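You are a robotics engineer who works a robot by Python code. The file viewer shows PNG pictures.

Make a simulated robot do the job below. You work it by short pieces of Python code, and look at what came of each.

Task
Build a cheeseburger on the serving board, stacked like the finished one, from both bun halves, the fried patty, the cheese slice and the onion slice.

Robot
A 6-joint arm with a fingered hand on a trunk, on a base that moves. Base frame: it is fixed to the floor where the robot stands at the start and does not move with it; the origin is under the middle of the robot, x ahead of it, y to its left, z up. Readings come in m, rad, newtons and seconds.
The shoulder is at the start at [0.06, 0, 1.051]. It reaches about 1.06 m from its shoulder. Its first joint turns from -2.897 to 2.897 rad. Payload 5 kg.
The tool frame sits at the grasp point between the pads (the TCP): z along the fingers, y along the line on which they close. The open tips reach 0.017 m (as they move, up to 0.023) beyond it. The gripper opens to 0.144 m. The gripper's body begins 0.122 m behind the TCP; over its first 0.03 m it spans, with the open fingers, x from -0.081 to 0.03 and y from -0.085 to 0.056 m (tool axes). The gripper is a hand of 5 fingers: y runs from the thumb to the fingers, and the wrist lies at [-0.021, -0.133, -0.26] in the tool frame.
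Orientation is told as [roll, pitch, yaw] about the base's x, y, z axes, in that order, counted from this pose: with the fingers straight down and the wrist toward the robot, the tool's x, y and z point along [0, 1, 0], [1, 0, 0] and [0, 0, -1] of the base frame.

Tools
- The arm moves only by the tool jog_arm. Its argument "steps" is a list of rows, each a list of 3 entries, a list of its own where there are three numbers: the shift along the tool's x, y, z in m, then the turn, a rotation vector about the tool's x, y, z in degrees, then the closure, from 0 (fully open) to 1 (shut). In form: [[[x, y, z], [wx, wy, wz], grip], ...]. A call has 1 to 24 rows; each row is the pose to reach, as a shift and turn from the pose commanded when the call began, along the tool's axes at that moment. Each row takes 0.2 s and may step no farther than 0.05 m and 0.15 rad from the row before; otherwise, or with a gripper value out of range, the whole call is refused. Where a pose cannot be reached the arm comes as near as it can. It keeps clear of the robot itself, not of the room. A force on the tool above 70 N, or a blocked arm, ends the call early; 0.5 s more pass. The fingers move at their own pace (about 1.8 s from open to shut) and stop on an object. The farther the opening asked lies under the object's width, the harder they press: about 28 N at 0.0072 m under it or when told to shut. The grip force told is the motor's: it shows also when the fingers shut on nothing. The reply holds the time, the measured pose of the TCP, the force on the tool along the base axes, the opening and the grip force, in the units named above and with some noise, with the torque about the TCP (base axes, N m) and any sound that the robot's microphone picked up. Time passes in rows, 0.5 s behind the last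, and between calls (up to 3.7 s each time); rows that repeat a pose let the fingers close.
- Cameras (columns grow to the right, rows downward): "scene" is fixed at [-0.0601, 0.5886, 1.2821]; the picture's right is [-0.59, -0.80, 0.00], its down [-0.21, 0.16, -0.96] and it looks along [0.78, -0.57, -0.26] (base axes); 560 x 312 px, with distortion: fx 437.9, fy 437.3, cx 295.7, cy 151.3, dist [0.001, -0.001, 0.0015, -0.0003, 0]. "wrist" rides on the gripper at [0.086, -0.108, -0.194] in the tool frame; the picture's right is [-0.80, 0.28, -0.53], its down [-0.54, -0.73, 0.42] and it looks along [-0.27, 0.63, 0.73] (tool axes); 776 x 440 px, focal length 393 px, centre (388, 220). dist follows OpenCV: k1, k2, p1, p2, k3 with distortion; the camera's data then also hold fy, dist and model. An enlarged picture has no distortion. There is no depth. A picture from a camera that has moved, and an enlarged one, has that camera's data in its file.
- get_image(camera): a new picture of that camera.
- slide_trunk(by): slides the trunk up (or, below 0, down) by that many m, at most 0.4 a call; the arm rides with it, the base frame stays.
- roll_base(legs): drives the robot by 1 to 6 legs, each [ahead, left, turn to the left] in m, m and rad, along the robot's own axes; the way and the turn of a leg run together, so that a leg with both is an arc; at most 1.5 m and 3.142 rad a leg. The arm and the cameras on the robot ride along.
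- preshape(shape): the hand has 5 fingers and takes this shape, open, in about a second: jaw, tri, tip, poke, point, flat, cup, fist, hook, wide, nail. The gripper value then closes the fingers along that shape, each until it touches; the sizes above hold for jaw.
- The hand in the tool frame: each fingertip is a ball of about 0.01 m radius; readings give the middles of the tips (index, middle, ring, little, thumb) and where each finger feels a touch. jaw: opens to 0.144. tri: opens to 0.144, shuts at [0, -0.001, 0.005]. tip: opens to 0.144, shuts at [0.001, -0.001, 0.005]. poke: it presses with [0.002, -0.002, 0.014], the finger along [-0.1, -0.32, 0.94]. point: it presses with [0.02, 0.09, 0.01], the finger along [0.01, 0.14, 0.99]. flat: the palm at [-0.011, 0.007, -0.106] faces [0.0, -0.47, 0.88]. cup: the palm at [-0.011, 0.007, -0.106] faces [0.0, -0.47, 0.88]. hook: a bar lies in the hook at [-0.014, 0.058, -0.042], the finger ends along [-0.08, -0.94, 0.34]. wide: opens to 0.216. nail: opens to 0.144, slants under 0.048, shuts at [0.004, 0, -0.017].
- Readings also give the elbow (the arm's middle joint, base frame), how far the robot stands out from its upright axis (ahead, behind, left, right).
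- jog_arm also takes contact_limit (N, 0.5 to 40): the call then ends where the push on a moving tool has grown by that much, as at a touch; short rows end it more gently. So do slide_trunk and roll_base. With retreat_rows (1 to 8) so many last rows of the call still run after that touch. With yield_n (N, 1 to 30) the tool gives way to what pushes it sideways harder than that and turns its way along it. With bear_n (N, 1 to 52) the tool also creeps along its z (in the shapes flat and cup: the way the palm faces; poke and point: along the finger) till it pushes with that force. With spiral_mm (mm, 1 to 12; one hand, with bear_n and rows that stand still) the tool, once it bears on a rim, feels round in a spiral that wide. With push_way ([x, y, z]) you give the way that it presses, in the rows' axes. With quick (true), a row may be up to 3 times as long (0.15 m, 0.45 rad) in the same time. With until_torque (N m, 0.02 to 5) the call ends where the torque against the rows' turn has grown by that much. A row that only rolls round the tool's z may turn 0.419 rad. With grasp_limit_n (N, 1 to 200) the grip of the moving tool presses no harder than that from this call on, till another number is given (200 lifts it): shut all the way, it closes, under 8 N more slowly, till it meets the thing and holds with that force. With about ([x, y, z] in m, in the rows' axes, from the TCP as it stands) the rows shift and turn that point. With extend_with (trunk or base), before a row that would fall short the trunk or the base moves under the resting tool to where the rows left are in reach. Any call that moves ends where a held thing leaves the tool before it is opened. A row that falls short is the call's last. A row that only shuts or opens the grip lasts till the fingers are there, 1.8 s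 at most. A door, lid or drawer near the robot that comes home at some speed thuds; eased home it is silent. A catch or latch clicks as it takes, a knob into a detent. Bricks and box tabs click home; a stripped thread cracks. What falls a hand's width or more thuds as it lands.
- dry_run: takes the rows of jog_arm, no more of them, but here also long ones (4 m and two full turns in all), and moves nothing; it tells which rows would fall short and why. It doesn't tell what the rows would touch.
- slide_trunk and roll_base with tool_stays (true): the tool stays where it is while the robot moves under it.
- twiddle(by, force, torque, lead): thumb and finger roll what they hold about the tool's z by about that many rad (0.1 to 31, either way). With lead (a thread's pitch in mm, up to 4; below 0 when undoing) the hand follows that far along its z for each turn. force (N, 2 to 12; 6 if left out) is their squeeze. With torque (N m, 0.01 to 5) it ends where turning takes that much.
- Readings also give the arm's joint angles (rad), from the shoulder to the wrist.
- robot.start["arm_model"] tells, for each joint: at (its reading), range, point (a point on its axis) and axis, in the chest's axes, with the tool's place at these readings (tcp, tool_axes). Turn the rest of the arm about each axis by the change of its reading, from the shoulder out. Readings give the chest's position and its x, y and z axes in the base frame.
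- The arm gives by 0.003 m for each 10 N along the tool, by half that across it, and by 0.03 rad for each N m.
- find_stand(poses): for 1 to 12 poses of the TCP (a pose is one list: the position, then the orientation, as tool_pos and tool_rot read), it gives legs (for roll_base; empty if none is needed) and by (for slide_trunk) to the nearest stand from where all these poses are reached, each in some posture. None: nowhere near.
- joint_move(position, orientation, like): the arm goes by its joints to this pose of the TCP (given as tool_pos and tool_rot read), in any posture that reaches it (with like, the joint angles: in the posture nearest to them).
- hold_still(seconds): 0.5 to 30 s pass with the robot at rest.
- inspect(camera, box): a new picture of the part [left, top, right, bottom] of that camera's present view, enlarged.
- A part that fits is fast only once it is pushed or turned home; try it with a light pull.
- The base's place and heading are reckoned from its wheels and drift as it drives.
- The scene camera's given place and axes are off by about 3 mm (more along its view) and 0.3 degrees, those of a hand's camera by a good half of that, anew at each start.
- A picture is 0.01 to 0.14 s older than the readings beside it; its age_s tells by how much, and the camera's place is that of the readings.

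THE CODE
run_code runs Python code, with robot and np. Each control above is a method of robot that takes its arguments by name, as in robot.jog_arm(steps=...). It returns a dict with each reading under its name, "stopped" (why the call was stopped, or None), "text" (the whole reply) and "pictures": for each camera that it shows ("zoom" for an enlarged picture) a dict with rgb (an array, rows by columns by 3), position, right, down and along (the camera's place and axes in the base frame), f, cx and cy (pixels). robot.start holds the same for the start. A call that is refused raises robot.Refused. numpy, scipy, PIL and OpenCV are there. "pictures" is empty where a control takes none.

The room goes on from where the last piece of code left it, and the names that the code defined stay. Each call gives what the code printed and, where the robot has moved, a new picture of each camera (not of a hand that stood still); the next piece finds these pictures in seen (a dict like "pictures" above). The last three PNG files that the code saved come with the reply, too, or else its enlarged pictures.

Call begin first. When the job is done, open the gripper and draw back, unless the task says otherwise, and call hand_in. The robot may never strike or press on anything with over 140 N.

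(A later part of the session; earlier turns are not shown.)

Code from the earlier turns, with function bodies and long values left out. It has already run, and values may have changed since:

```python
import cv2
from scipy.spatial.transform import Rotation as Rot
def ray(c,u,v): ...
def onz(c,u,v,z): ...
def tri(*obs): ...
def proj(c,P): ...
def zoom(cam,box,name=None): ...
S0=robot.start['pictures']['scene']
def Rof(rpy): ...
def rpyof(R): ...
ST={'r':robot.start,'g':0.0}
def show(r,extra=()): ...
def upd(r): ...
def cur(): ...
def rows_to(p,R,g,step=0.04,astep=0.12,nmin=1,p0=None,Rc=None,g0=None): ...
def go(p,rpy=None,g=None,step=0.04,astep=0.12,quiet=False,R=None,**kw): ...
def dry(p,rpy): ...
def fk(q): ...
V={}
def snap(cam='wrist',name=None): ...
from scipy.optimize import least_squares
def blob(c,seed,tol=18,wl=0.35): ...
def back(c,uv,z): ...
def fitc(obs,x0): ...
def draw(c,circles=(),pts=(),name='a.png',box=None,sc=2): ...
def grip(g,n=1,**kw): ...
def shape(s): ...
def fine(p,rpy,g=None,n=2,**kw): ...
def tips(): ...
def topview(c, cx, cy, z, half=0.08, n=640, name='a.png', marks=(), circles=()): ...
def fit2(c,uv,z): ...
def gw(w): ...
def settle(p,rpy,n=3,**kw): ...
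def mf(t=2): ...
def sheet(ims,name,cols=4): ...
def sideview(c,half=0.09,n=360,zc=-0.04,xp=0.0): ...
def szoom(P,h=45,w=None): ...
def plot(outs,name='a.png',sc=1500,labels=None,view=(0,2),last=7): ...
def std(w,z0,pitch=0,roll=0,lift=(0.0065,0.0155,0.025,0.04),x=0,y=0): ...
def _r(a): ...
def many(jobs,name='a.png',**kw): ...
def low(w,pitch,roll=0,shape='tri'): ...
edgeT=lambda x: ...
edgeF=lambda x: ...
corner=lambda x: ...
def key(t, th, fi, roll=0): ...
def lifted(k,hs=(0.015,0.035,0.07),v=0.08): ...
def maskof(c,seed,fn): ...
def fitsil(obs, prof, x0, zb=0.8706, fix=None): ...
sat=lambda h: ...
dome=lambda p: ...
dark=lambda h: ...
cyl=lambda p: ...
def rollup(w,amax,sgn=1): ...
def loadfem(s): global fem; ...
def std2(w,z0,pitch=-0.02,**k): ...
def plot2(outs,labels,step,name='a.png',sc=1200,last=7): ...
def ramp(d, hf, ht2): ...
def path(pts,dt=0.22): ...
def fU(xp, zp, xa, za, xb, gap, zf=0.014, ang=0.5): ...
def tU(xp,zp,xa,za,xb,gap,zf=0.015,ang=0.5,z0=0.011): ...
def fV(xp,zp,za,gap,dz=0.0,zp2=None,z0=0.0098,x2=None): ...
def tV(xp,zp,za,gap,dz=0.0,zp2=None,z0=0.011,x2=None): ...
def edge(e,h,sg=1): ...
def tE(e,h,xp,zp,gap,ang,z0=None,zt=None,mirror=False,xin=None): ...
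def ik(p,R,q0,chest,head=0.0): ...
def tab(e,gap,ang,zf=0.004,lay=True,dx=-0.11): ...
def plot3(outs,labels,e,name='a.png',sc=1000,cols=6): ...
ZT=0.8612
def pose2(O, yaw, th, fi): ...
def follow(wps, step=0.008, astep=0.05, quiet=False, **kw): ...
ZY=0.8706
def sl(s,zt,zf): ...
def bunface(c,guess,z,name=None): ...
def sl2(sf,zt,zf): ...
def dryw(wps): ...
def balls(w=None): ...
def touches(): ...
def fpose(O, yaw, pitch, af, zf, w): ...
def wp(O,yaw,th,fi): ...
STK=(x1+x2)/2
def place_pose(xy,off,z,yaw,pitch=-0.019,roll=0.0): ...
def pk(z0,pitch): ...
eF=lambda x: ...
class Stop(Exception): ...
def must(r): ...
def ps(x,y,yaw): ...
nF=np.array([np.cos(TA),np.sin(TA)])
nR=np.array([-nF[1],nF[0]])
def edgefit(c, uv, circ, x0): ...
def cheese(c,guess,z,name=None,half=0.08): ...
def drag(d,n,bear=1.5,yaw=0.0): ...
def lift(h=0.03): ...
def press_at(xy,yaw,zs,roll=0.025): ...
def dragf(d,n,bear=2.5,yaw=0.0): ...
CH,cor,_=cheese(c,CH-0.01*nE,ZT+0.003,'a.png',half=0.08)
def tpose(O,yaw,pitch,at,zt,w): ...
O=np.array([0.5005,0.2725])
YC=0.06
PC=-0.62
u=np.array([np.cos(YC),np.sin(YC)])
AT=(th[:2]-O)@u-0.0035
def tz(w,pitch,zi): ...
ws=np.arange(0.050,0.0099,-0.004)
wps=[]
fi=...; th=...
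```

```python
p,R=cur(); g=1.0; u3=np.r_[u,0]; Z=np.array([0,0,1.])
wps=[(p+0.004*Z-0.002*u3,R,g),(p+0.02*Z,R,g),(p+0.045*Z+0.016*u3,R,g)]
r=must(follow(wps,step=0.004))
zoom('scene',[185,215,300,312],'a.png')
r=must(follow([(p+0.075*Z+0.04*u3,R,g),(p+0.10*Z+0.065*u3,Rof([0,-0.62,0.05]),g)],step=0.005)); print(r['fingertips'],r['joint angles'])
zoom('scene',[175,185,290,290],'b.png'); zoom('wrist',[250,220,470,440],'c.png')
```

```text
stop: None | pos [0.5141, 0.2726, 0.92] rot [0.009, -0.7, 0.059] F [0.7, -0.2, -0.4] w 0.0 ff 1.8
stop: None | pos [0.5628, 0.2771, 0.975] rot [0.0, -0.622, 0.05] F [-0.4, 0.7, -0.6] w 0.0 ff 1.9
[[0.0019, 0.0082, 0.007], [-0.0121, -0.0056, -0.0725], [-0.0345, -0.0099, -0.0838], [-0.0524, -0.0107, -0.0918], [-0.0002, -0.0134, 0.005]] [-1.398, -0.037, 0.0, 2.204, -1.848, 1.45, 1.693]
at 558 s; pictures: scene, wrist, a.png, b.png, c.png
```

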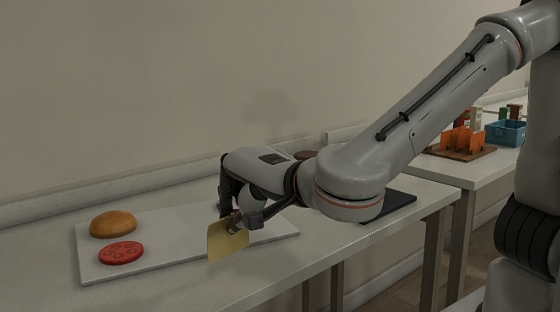

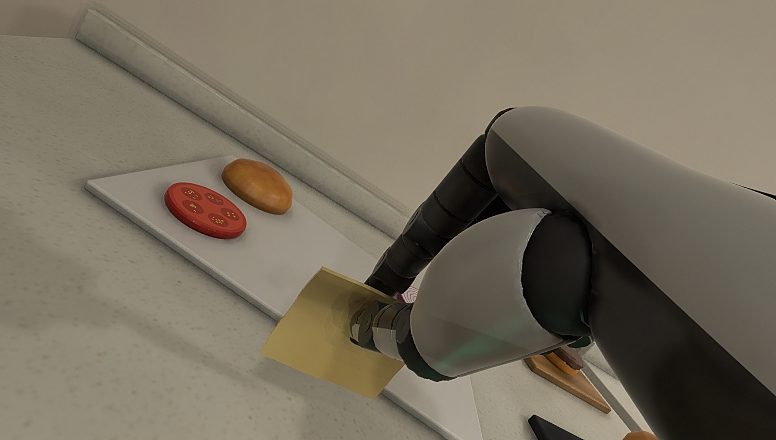

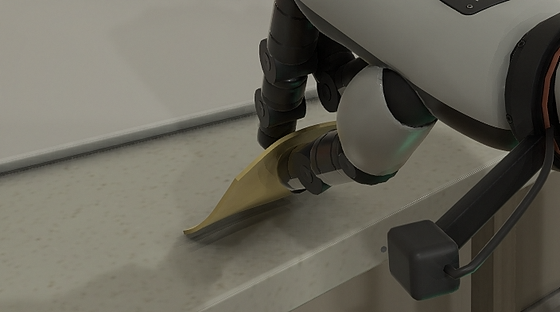

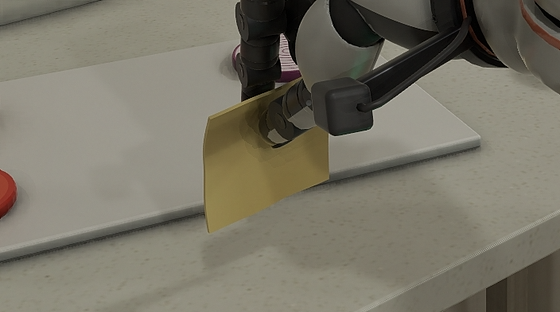

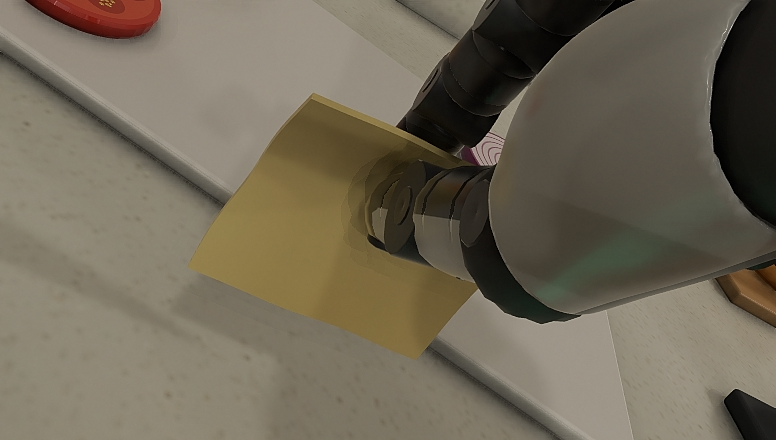

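```python
# known points (robot frame) and their scene pixels from earlier enlargements
def zpix(z,u,v):
    p,d=ray(z,u,v); return proj(S0,p+d)
K=[([0.837,0.121,0.8825],zpix(V['sbo'],176,89)),([0.7262,0.24,0.8735],zpix(V['sch'],329,73)),([0.7293,0.3236,0.8735],zpix(V['sch'],85,137)),([0.6428,0.2427,0.8733],zpix(V['sch'],434,169)),([0.893,0.0387,0.8706],zpix(V['sbo'],266,38)),
   ([1.0964,-0.3286,0.8745],np.array([313.2,152.9])),([0.9054,-0.138,0.8745],np.array([303.3,175.9]))]
def camrot(c,w):
    c=dict(c); Rw=Rot.from_rotvec(w[:3]).as_matrix()
    for k in ['right','down','along']: c[k]=Rw@c[k]
    c['position']=c['position']+w[3:]; return c
s=least_squares(lambda w:np.r_[np.concatenate([proj(camrot(S0,w),P)-uv for P,uv in K[:5]]),w[:3]*50,w[3:]*120],np.zeros(6)); WS=s.x; print(WS,s.fun[:10])
zs_=camrot(zoom('scene',[175,185,290,290],'a.png'),WS); zw=zoom('wrist',[250,220,470,440])
p,R=cur(); print(p)
for n,a,b in [('top left',(208,116),(313,95)),('low left',(208,232),(190,266)),('low right',(329,179),(417,358))]:
    X,e=tri((zs_,*a),(zw,*b)); print(n,X-p,e)
```

```text
[ 0.0001 -0.0023  0.0062 -0.0022  0.0023 -0.0006] [-0.0383 -0.6596 -0.2195 -0.0236 -0.1852  0.0993  0.3186  0.3169  0.1113  0.2359]
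[0.5628 0.2771 0.975 ]
top left [-0.0107  0.0426  0.0053] [0.001, 0.001]
low left [ 0.007   0.0384 -0.0745] [0.0009, 0.0009]
low right [ 0.0122 -0.0449 -0.0678] [0.0004, 0.0004]
at 559 s; pictures: a.png
```

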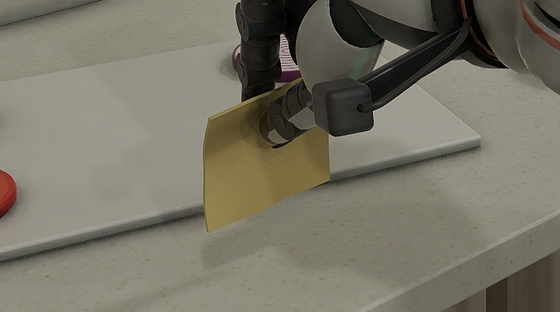

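```python
YL=-0.8; PL=-0.62; ZP=0.910
wps=[(np.array([0.64,0.25,1.02]),Rof([0,-0.55,-0.05]),g),(np.array([0.80,0.08,1.04]),Rof([0,-0.45,-0.4]),g),(np.array([0.885,-0.19,1.03]),Rof([0,-0.35,-0.8]),g)]
if dryw(wps):
    r=must(follow(wps,step=0.014,astep=0.05)); r=upd(robot.hold_still(seconds=1)); print(r['joint angles'])
    V['s2']=snap(); topview(V['s2'],*STK,0.907,name='a.png',circles=[(*STK,0.0503)],marks=[STK])
```

```text
every row is in reach
stop: None | pos [0.8818, -0.192, 1.0292] rot [-0.007, -0.355, -0.798] F [-0.5, 0.7, -0.6] w 0.0 ff 2.1
[-0.183, 0.12, 0.0, 1.719, -1.353, 1.1, 1.19]
at 571 s; pictures: scene, wrist, a.png
```

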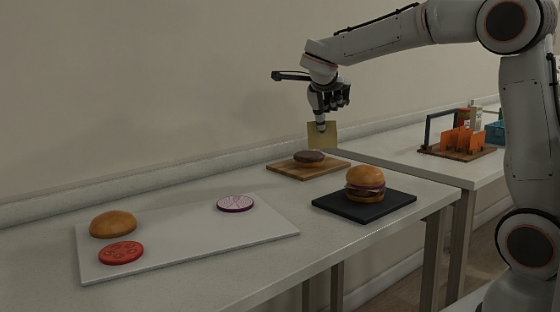

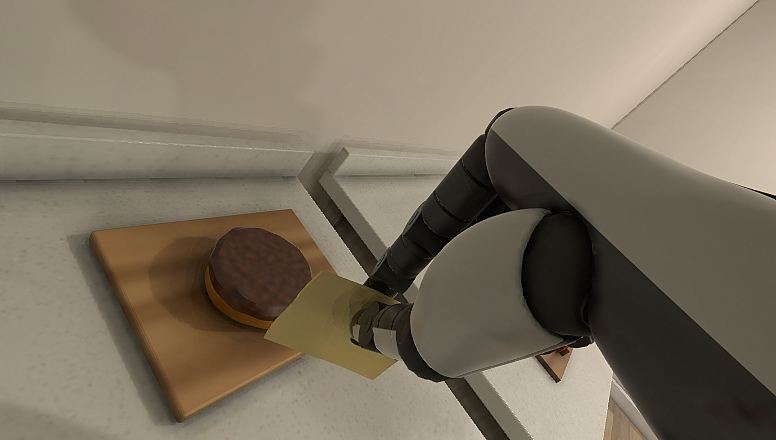

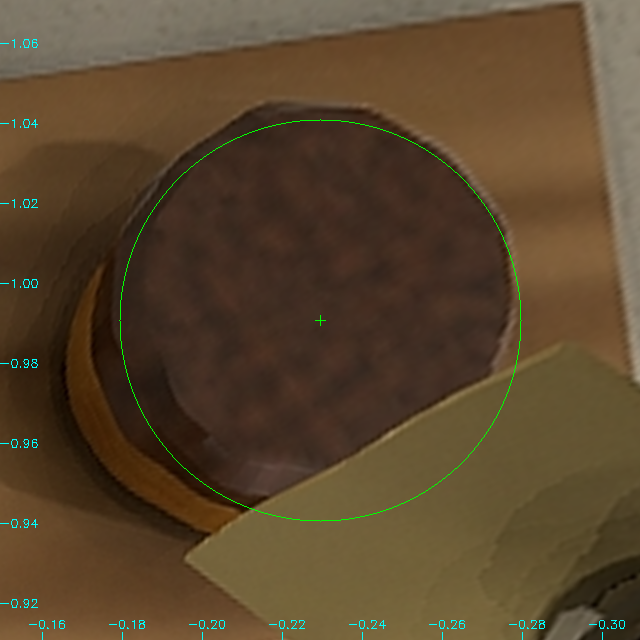

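```python
STK=np.array([0.992,-0.2285]); uL=np.array([np.cos(YL),np.sin(YL)]); vL=np.array([-uL[1],uL[0]])
OL=STK+0.001*vL
def ppose(a,h,pitch=PL):
    R=Rof([0,pitch,YL]); return (np.r_[OL+a*uL,ZP+h]-R@np.array([0,-0.002,0.006]),R,1.0)
seq=[((-0.031,0.015),(-0.004,0.022)),((-0.033,0.015),(0.002,0.015)),((-0.038,0.015),(0.004,0.011)),((-0.05,0.015),(0.004,0.011)),((-0.064,0.015),(0.004,0.011))]
REL=[wp(OL,YL,(a[0],ZP+a[1]),(b[0],ZP+b[1])) for a,b in seq]
lay=[ppose(0.022,0.057),ppose(0.005,0.046),ppose(-0.009,0.034)]
if dryw([ppose(0.037,0.10),ppose(0.037,0.068)]+lay+[ppose(-0.018,0.022)]+REL):
    r=must(follow([ppose(0.037,0.10),ppose(0.037,0.074)],step=0.008,astep=0.04)); r=upd(robot.hold_still(seconds=1))
    zoom('scene',[265,105,365,185],'a.png')
    r=must(follow([ppose(0.035,0.066)]+lay,step=0.004,contact_limit=4))
    zoom('scene',[265,115,365,190],'b.png'); zoom('wrist',[230,220,470,440],'c.png')
```

```text
every row is in reach
stop: None | pos [1.0181, -0.2538, 0.9899] rot [0.004, -0.614, -0.806] F [0.5, -0.5, 0.4] w 0.0 ff 1.2
stop: None | pos [0.9852, -0.2185, 0.9517] rot [0.004, -0.622, -0.806] F [-0.1, 0.7, 0.3] w 0.0 ff 2.6
at 581 s; pictures: scene, wrist, a.png, b.png, c.png
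```

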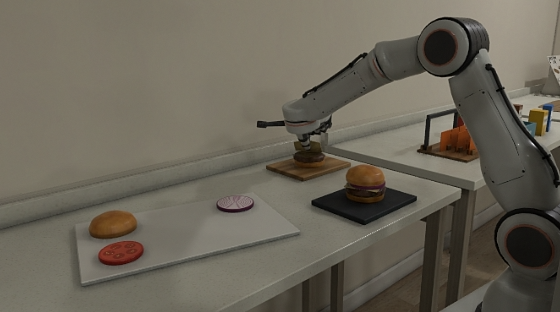

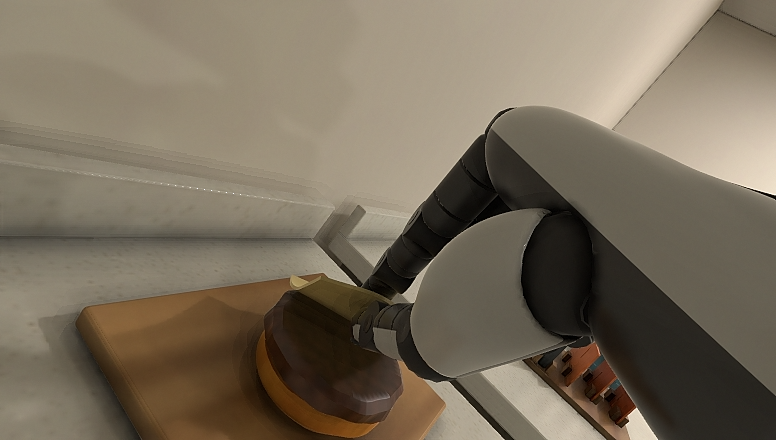

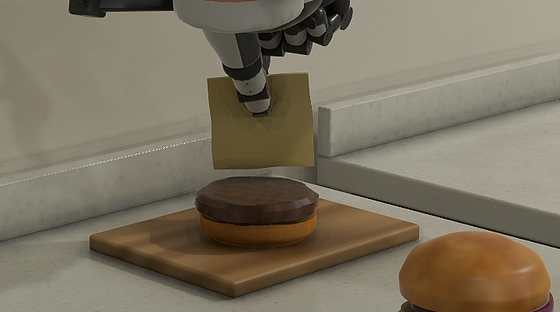

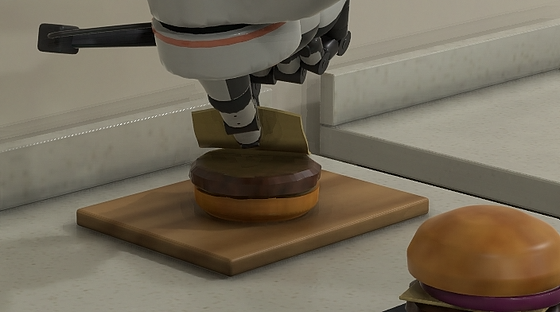

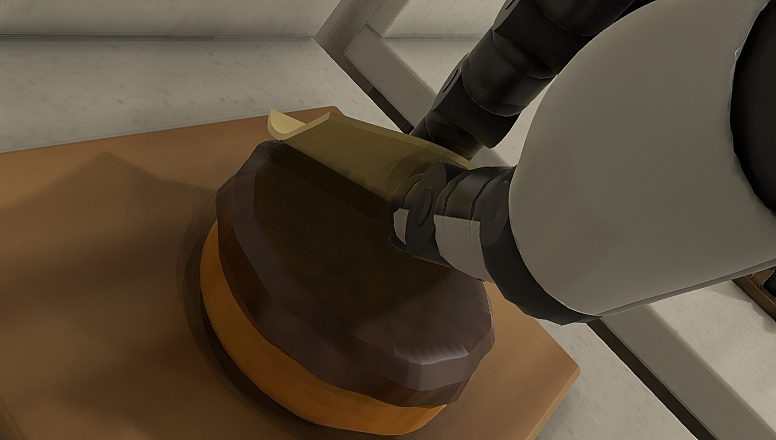

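```python
zw=zoom('wrist',[230,220,470,440]); X=onz(zw,272,109,ZP+0.003); print((X[:2]-STK)@uL,(X[:2]-STK)@vL)
r=follow([ppose(-0.018,0.0225)],step=0.003,contact_limit=3); print(touches(),balls()[0][2]-ZP)
zw=zoom('wrist',[230,220,470,440],'b.png'); zoom('scene',[270,120,350,185],'a.png')
draw(zw,[(*STK,ZP-0.004,0.0503)],[np.r_[STK+a*uL+b*vL,ZP+0.003] for a in (0.0415,0,-0.0415) for b in (0.0415,-0.0415)],'c.png',sc=1)
```

```text
0.03803178884639199 0.048807186892983
stop: None | pos [0.9793, -0.2146, 0.9381] rot [0.002, -0.622, -0.793] F [-0.4, -0.2, -0.2] w 0.0 ff 2.2
[] 0.018324842477208336
at 583 s; pictures: scene, wrist, b.png, a.png, c.png
```

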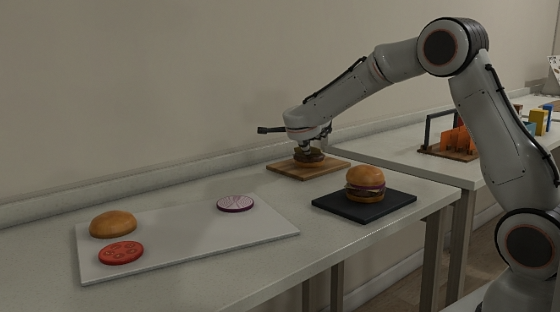

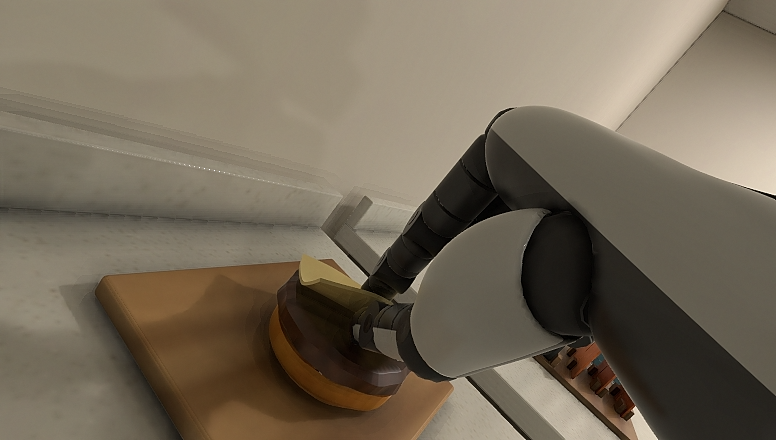

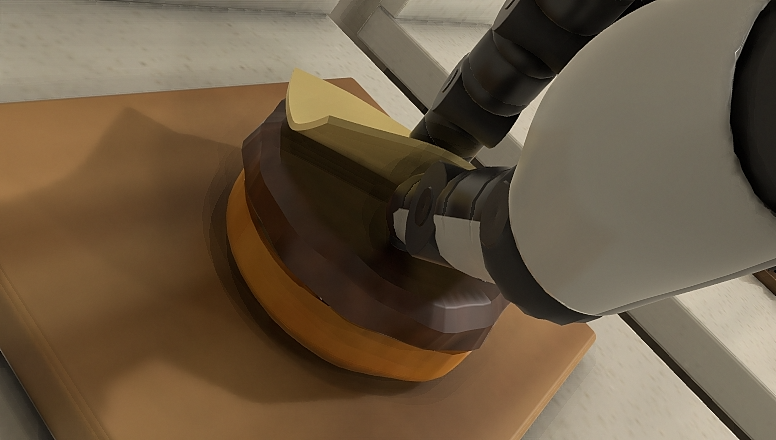

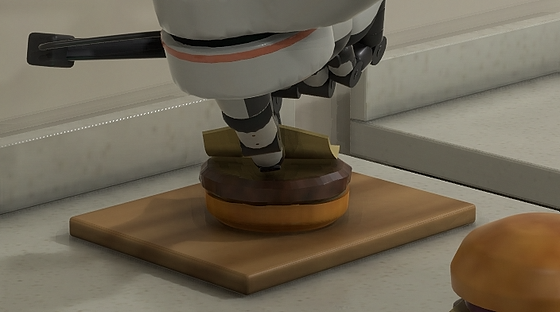

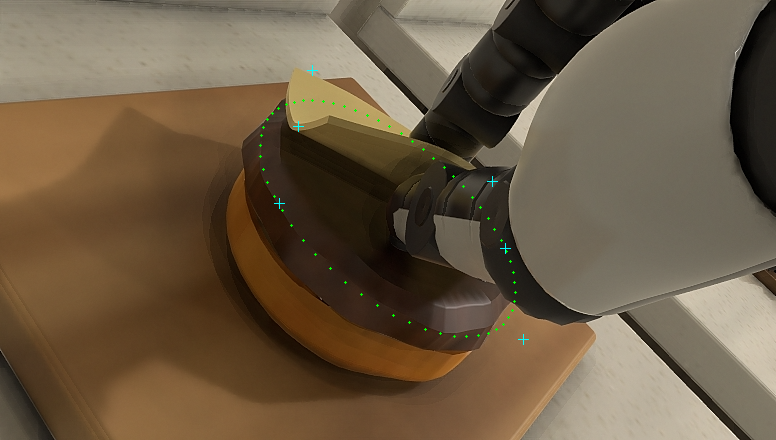

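```python
r=follow(REL[:3],step=0.005,astep=0.05,contact_limit=4,grasp_limit_n=8); print(touches(),[b[2]-ZP for b in balls()],mf(1))
zoom('wrist',[230,200,470,420],'a.png')
if not r['stopped']:
    R3=[wp(OL,YL,(a,ZP+0.015),(0.004,ZP+0.011)) for a in (-0.044,-0.05,-0.056,-0.063)]
    r=follow(R3,step=0.005,astep=0.05,contact_limit=4); print(touches(),[b[2]-ZP for b in balls()],mf(1))
zoom('wrist',[230,200,470,420],'b.png'); zoom('scene',[270,120,350,185],'c.png')
```

```text
stop: None | pos [0.9811, -0.2166, 0.929] rot [-0.005, 0.03, -0.801] F [0.1, 0.5, 0.5] w 0.023 ff 0.1
[] [np.float64(0.015155731777175219), np.float64(0.010894811000333404)] [0.2  0.25 0.89]
stop: None | pos [0.9723, -0.2077, 0.9286] rot [-0.003, 0.02, -0.8] F [0.2, -0.6, 1.1] w 0.0531 ff 0.2
[] [np.float64(0.014786396699939974), np.float64(0.010446055209260896)] [ 0.39 -0.41  1.32]
at 590 s; pictures: scene, wrist, a.png, b.png, c.png
```

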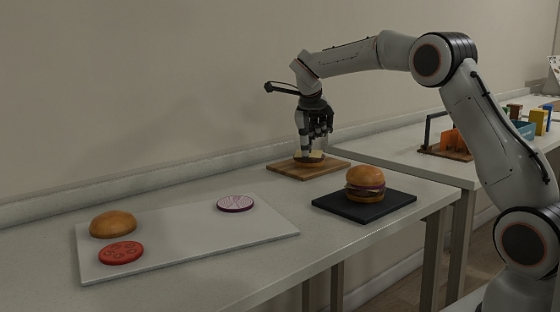

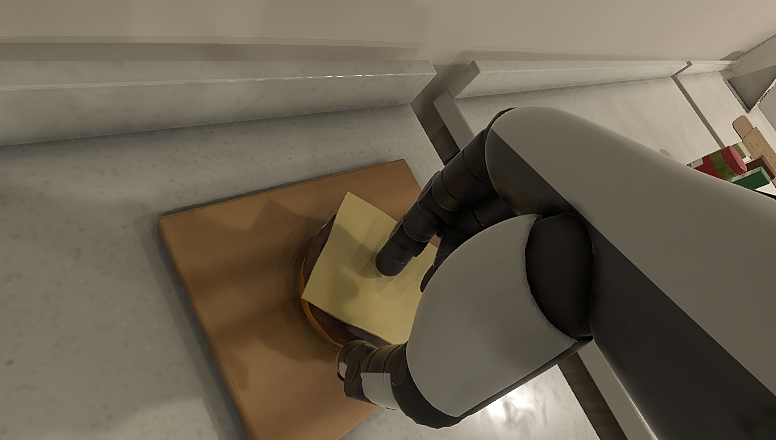

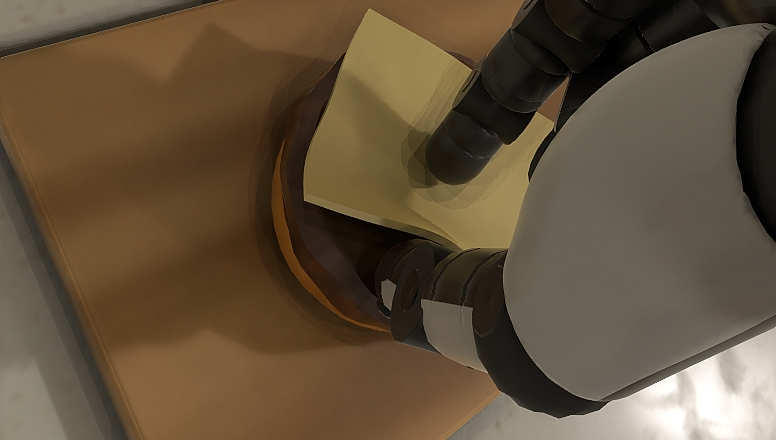

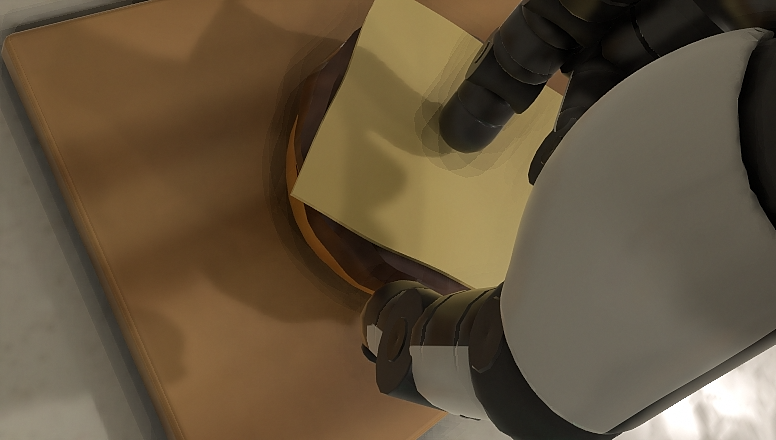

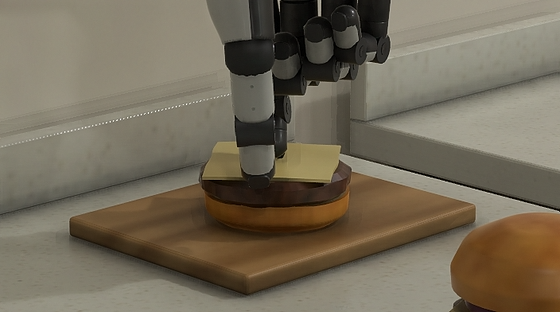

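```python
lift(0.06)
r=go([0.92,-0.25,1.03],[0,0,-0.4],g=gw(0.1))
r=upd(robot.roll_base(legs=[[0,0.12,0]])); r=upd(robot.slide_trunk(by=0.05,tool_stays=True)); show(r,['robot x, y, heading','chest position'])
r=shape('tri'); r=grip(gw(0.11),grasp_limit_n=10)
r=fine([0.93,-0.29,1.03],[0,0,-0.25]); r=upd(robot.hold_still(seconds=1)); V['s3']=snap()
r=fine([0.97,-0.28,0.99],[0,0,-0.5]); r=upd(robot.hold_still(seconds=1)); V['s4']=snap()
for k in ['s3','s4']: print(cheese(V[k],STK,ZP+0.003)[:2])
a=topview(V['s3'],*STK,0.91,name=None,n=500,circles=[(*STK,0.0503)],marks=[STK]); b=topview(V['s4'],*STK,0.91,name=None,n=500,circles=[(*STK,0.0503)],marks=[STK]); sheet([a,b],'a.png',2)
zoom('scene',[280,135,340,180],'b.png')
```

```text
stop: None | pos [0.9171, -0.2487, 1.0287] rot [0.004, -0.001, -0.402] F [-0.2, -0.4, 1.0] w 0.0987 ff 0.0
stop: None | pos [0.9178, -0.1293, 1.0288] rot [0.004, 0.002, -0.403] F [0.6, -0.7, -0.2] w 0.0986 ff 0.0
   robot x, y, heading [0.1758, -0.0204, 0.002]
   chest position [0.1801, -0.0215, 1.0019]
stop: None | pos [0.9297, -0.2899, 1.0293] rot [-0.001, -0.003, -0.251] F [0.2, -0.1, -0.7] w 0.1099 ff 0.1
stop: None | pos [0.9707, -0.2795, 0.9893] rot [-0.001, 0.002, -0.502] F [-0.3, -0.3, 0.1] w 0.1099 ff 0.0
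(array([ 0.9948, -0.2273]), array([[ 0.9365, -0.2285],
       [ 0.9961, -0.2863],
       [ 1.054 , -0.2255],
       [ 0.9927, -0.1689]]))
(array([ 0.9956, -0.2284]), array([[ 0.9372, -0.23  ],
       [ 0.9979, -0.2868],
       [ 1.0537, -0.2269],
       [ 0.9935, -0.1701]]))
at 603 s; pictures: scene, wrist, a.png, b.png
```

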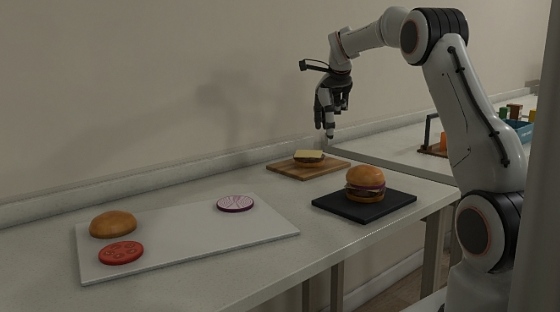

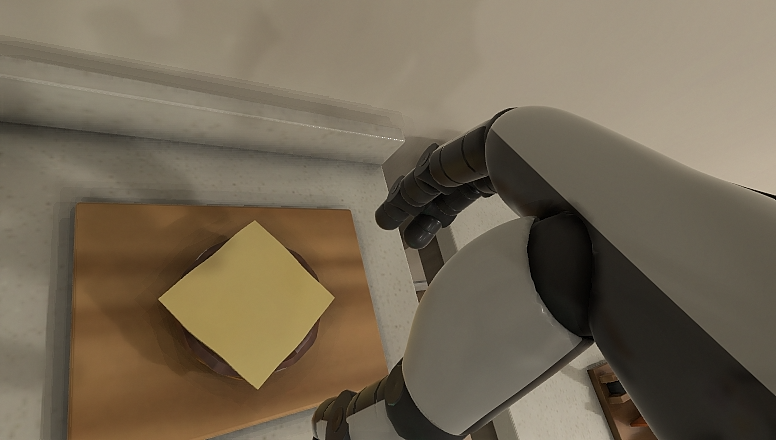

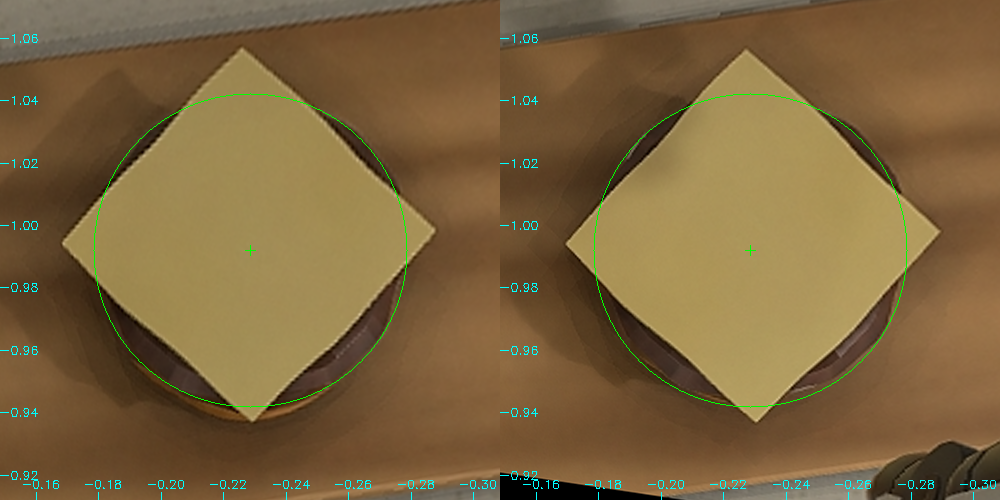

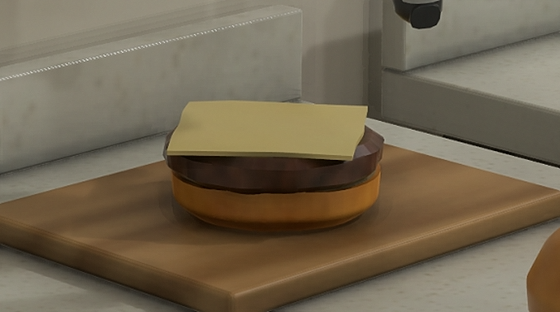

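```python
STK=np.array([0.9925,-0.2285])
r=go([0.88,-0.08,1.02],[0,0,0.0])
r=fine([0.83,0.02,0.98],[0,0,0.1]); r=upd(robot.hold_still(seconds=0.7)); V['o1']=snap()
r=fine([0.84,0.07,0.95],[0,0,0.5]); r=upd(robot.hold_still(seconds=0.7)); V['o2']=snap()
a=topview(V['o1'],0.855,0.09,ZY,name=None,n=600,half=0.09); b=topview(V['o2'],0.855,0.09,ZY,name=None,n=600,half=0.09); sheet([a,b],'a.png',2)
pur=lambda h:((h[...,0]>140)&(h[...,1]>70))
def onion(c,guess,z):
    hsv=cv2.cvtColor(cv2.GaussianBlur(c['rgb'],(3,3),0),cv2.COLOR_RGB2HSV).astype(int); m=pur(hsv)
    vv,uu=np.nonzero(m); P=back(c,np.c_[uu,vv],z); k=np.linalg.norm(P[:,:2]-guess,axis=1)<0.062
    return cv2.convexHull(np.c_[uu,vv][k].astype(np.int32))[:,0,:].astype(float)
ob=[(V[k],onion(V[k],[0.8376,0.1203],0.878),0) for k in ['o1','o2']]
xo,e=fitsil(ob,lambda p:[(p[0]-0.001,0),(p[0],0.002),(p[0],p[1]-0.002),(p[0]-0.001,p[1])],[0.8376,0.1203,0.043,0.011]); print(xo,e)
zoom('scene',[210,188,262,220],'b.png')
```

```text
stop: None | pos [0.8793, -0.0803, 1.0208] rot [-0.005, 0.0, 0.0] F [0.3, -0.7, 0.6] w 0.1099 ff 0.0
stop: None | pos [0.8304, 0.0204, 0.9815] rot [-0.003, -0.001, 0.102] F [0.1, -0.1, 0.9] w 0.1099 ff 0.1
stop: None | pos [0.8391, 0.0713, 0.9491] rot [0.003, -0.003, 0.49] F [-0.3, 0.3, 0.8] w 0.1099 ff 0.1
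[0.8397 0.12   0.046  0.0096 0.     0.    ] 0.0003404361761514453
at 611 s; pictures: scene, wrist, a.png, b.png
```

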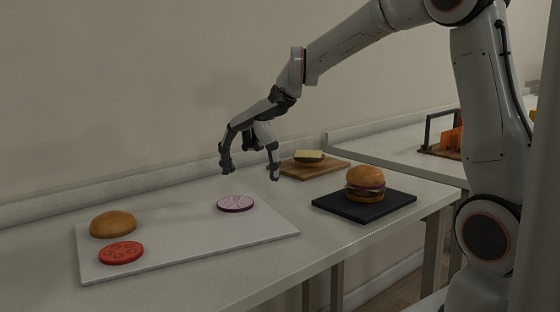

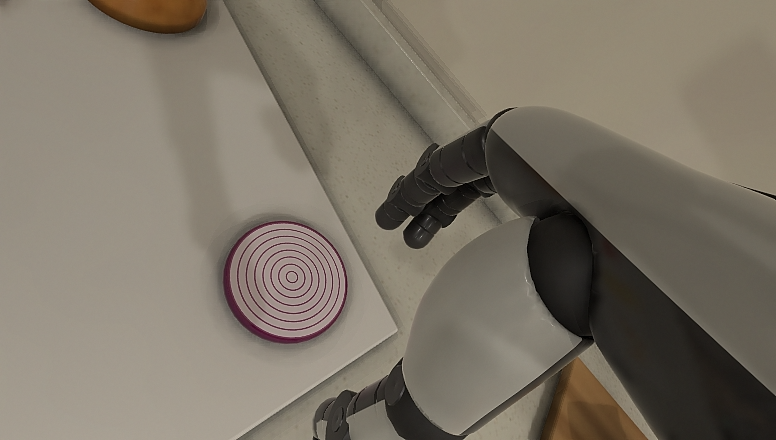

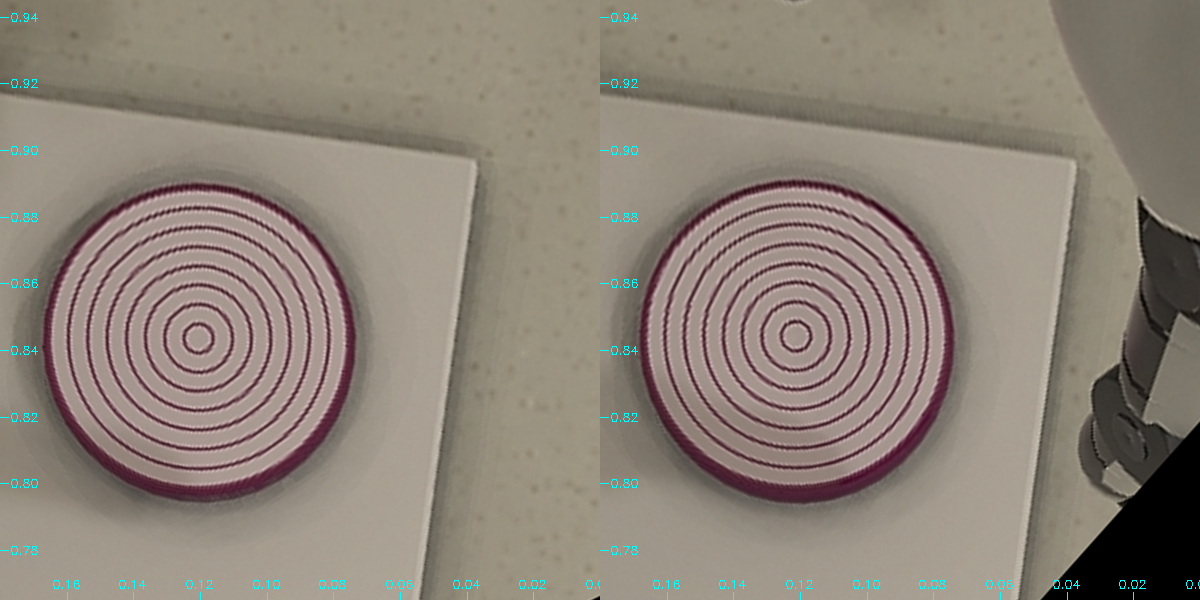

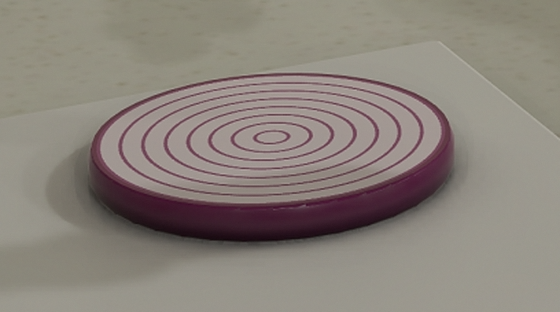

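```python
ON=np.array([0.8393,0.120]); CN2=np.array([0.897,0.0368]); T=CN2+0.020*(-nF+nR); Y=0.55
must(fine([*ON,0.905],[0,-0.018,Y],g=gw(0.11),step=0.015))
r=go([*ON,0.884],[0,-0.018,Y],step=0.002,contact_limit=2.5); print(touches())
p,R=cur(); zs=p[2]+0.0008
r=go([*ON,zs],[0,-0.018,Y])
r=grip(gw(0.098)); r=grip(gw(0.080),grasp_limit_n=2); show(r,['fingertips','touch'])
zoom('scene',[195,165,285,230],'a.png')
r=follow([place_pose(T,[0,-0.001],zs,Y)],step=0.004,contact_limit=6)
zoom('scene',[205,160,295,225],'b.png')
c=snap(); topview(c,*T,ZY+0.01,name='c.png',circles=[(*T,0.0455)],marks=[CN2,T])
```

```text
stop: None | pos [0.8393, 0.1205, 0.9043] rot [-0.003, -0.018, 0.549] F [-0.2, 0.8, 0.1] w 0.1099 ff 0.0
stop: stopped in row 11: the force on the tool changed by as much as was asked; the commanded pose now lies on the row's line, as far along as the tool got | pos [0.8397, 0.1191, 0.887] rot [-0.003, -0.016, 0.549] F [0.4, -0.9, 1.0] w 0.1098 ff 0.0
[(4, array([ 0.0052, -0.0742,  0.0153]), array([0.7739, 0.0849, 0.8705]))]
stop: None | pos [0.8385, 0.1213, 0.8876] rot [0.002, -0.022, 0.549] F [0.3, 0.0, 0.9] w 0.1098 ff 0.2
stop: None | pos [0.8381, 0.1212, 0.888] rot [0.004, -0.019, 0.551] F [0.3, -0.1, 2.2] w 0.0838 ff 2.0
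   fingertips [[0.0138, 0.0518, 0.0056], [-0.0131, 0.0524, 0.0057], [-0.0344, -0.0086, -0.0839], [-0.0521, -0.012, -0.0907], [-0.0004, -0.0543, 0.0046]]
   touch [None, [-0.0114, 0.0443, 0.01], None, None, [0.0037, -0.0533, 0.0132]]
stop: None | pos [0.8807, 0.0597, 0.8867] rot [0.002, -0.023, 0.55] F [-0.2, 0.3, 1.5] w 0.0835 ff 2.1
at 623 s; pictures: scene, wrist, a.png, b.png, c.png
```

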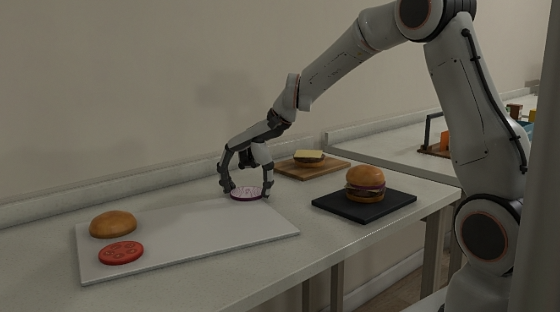

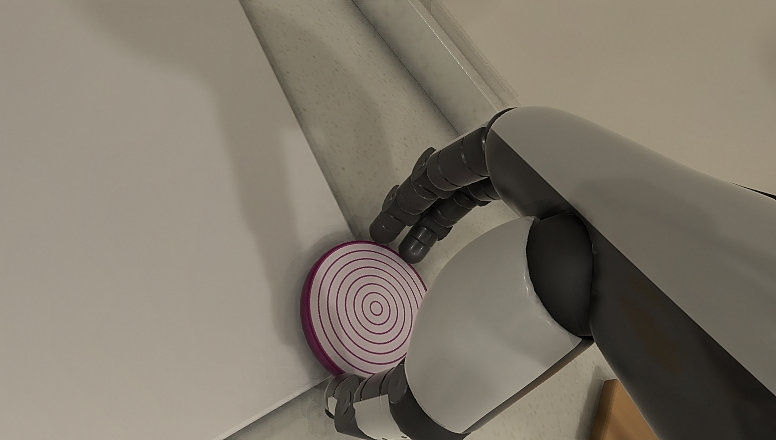

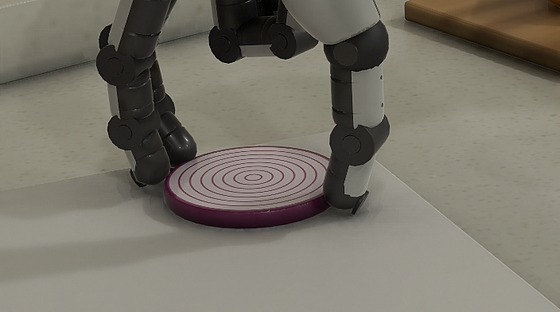

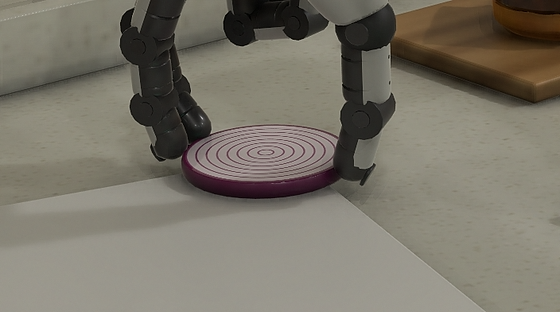

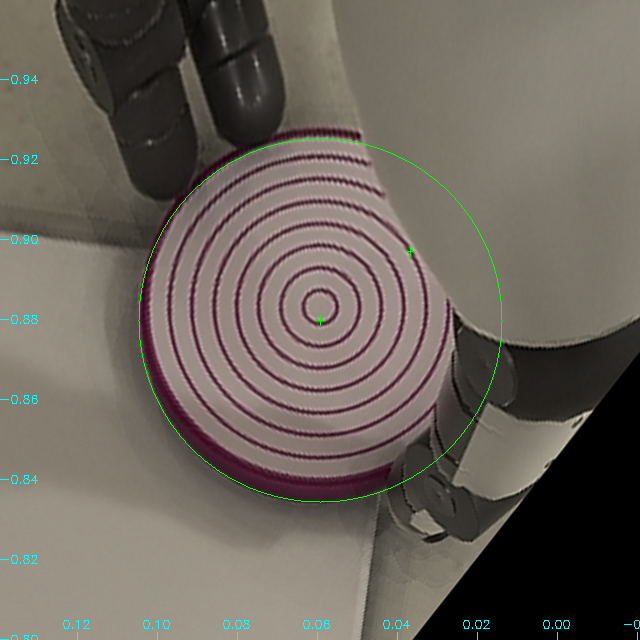

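```python
r=grip(gw(0.108),grasp_limit_n=10); r=upd(robot.hold_still(seconds=0.6))
zw=zoom('wrist',[290,220,460,400],'a.png')
ON=np.array([0.882,0.0595])
r=go([*ON,0.8822],[0,-0.018,Y],step=0.002,contact_limit=3); print(touches(),[b[2]-ZY for b in balls()])
r=grip(gw(0.097)); r=grip(gw(0.075),grasp_limit_n=3); show(r,['fingertips','touch']); g=ST['g']
p,R=cur(); ZG=p[2]-ZY
r=must(follow([(p+[0,0,0.014],R,g)],step=0.003)); print(mf(3),ST['r']['gripper_width'])
p,R=cur()
r=must(follow([(p+[0,0,0.01],R,g),(p,R,g),(p+[-0.01,0,0.01],R,g),(p,R,g)],step=0.02)); print(mf(3),ST['r']['gripper_width'],ZG)
zoom('scene',[205,155,295,220],'b.png'); zw=zoom('wrist',[290,220,460,400],'c.png')
```

```text
stop: None | pos [0.8832, 0.0596, 0.8833] rot [0.0, -0.014, 0.55] F [-0.5, -0.2, 0.6] w 0.107 ff 0.1
[] [np.float64(0.007297470490507885), np.float64(0.006082706176277375)]
stop: None | pos [0.8832, 0.0595, 0.8835] rot [-0.002, -0.015, 0.55] F [0.0, 0.6, 0.7] w 0.0865 ff 3.1
   fingertips [[0.0121, 0.0539, 0.006], [-0.0131, 0.0529, 0.0053], [-0.0353, -0.0087, -0.0847], [-0.0523, -0.0102, -0.0927], [0.0002, -0.054, 0.0036]]
   touch [[0.0098, 0.0457, 0.0069], [-0.0108, 0.0456, 0.0067], None, None, [0.0002, -0.0444, 0.0061]]
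stop: None | pos [0.8825, 0.0585, 0.8978] rot [-0.002, -0.015, 0.55] F [0.3, 0.0, -0.5] w 0.0863 ff 3.0
[-0.07  0.02 -0.44] 0.0863
stop: None | pos [0.8825, 0.0586, 0.8977] rot [0.001, -0.012, 0.549] F [-0.3, -0.4, 0.0] w 0.0859 ff 3.0
[-0.05  0.06 -0.52] 0.0859 0.012899999999999912
at 636 s; pictures: scene, wrist, a.png, b.png, c.png
```

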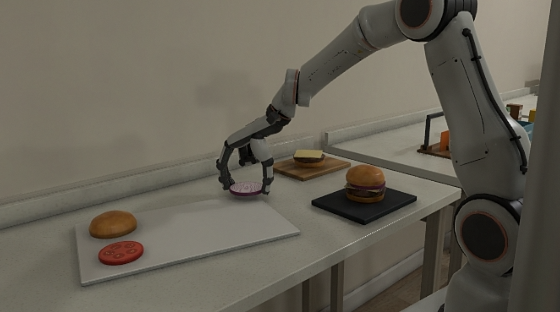

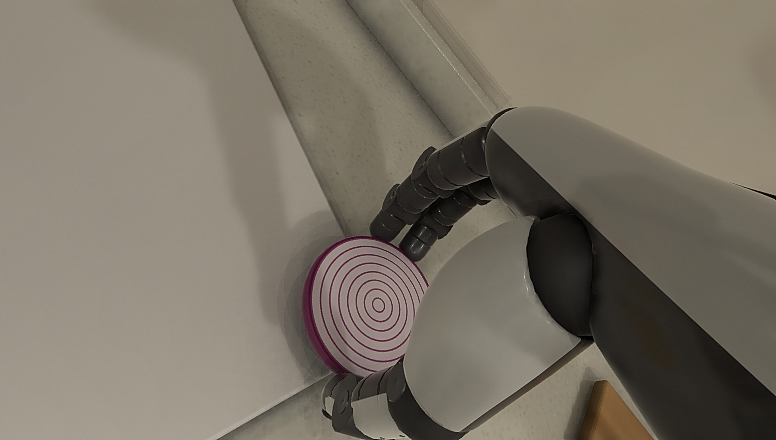

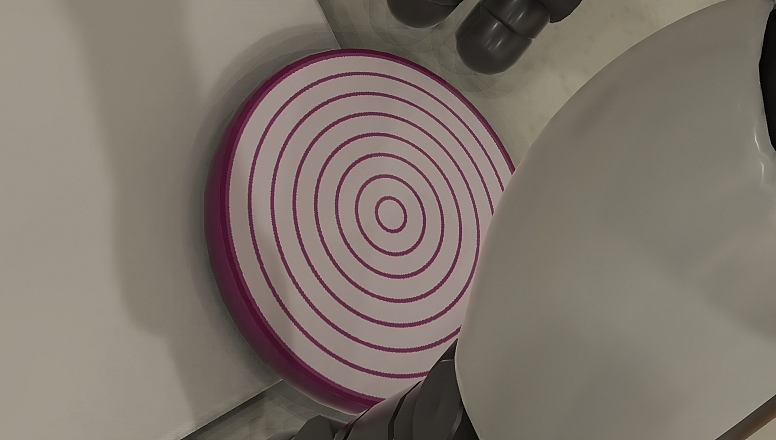

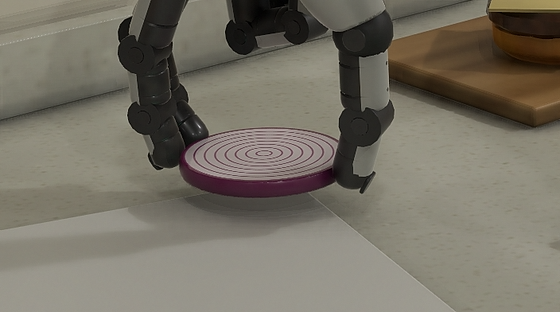

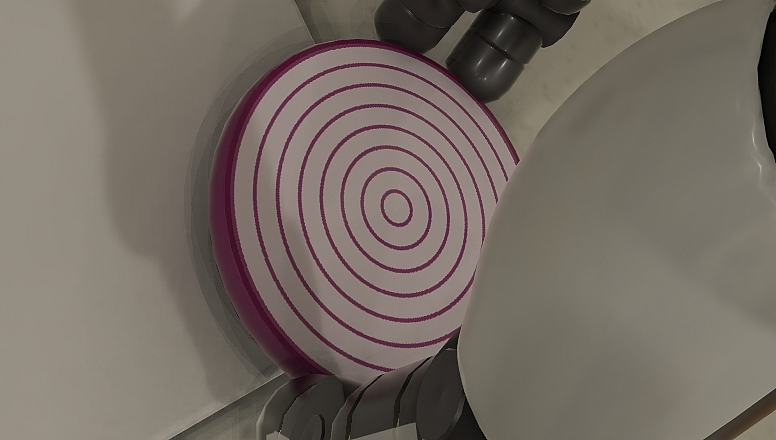

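```python
p,R=cur(); X=onz(zw,397,208,p[2]-0.003); off=(R.T@(X-p))[:2]; print(off)
off=(off+np.array([0.0002,0.0013]))/2; YO=-0.76
wps=[(p+[0,-0.005,0.03],R,g),(np.array([0.93,-0.08,0.955]),Rof([0,-0.015,-0.2]),g),place_pose(STK,off,0.955,YO,pitch=-0.015)]
if dryw(wps):
    r=must(follow(wps,step=0.010,astep=0.05))
    r=must(follow([place_pose(STK,off,0.938,YO,pitch=-0.015)],step=0.004)); r=upd(robot.hold_still(seconds=0.6))
    c=snap(); p,R=cur()
    draw(c,[(*STK,ZP-0.004,0.0503),(*STK,p[2]-0.003,0.0445)],[[0.9932,-0.1695,0.913],[1.054,-0.2262,0.913],[0.937,-0.229,0.913],[*STK,p[2]-0.003]],name='b.png',box=[220,170,500,420],sc=3)
    zoom('scene',[270,120,350,185],'a.png')
```

```text
[0.0019 0.0011]
every row is in reach
stop: None | pos [0.9909, -0.2274, 0.9525] rot [0.004, -0.018, -0.76] F [-0.5, 0.9, -0.5] w 0.0859 ff 2.7
stop: None | pos [0.9922, -0.2282, 0.9399] rot [0.001, -0.01, -0.757] F [1.2, 0.3, -1.8] w 0.0859 ff 3.1
at 647 s; pictures: scene, wrist, b.png, a.png
```

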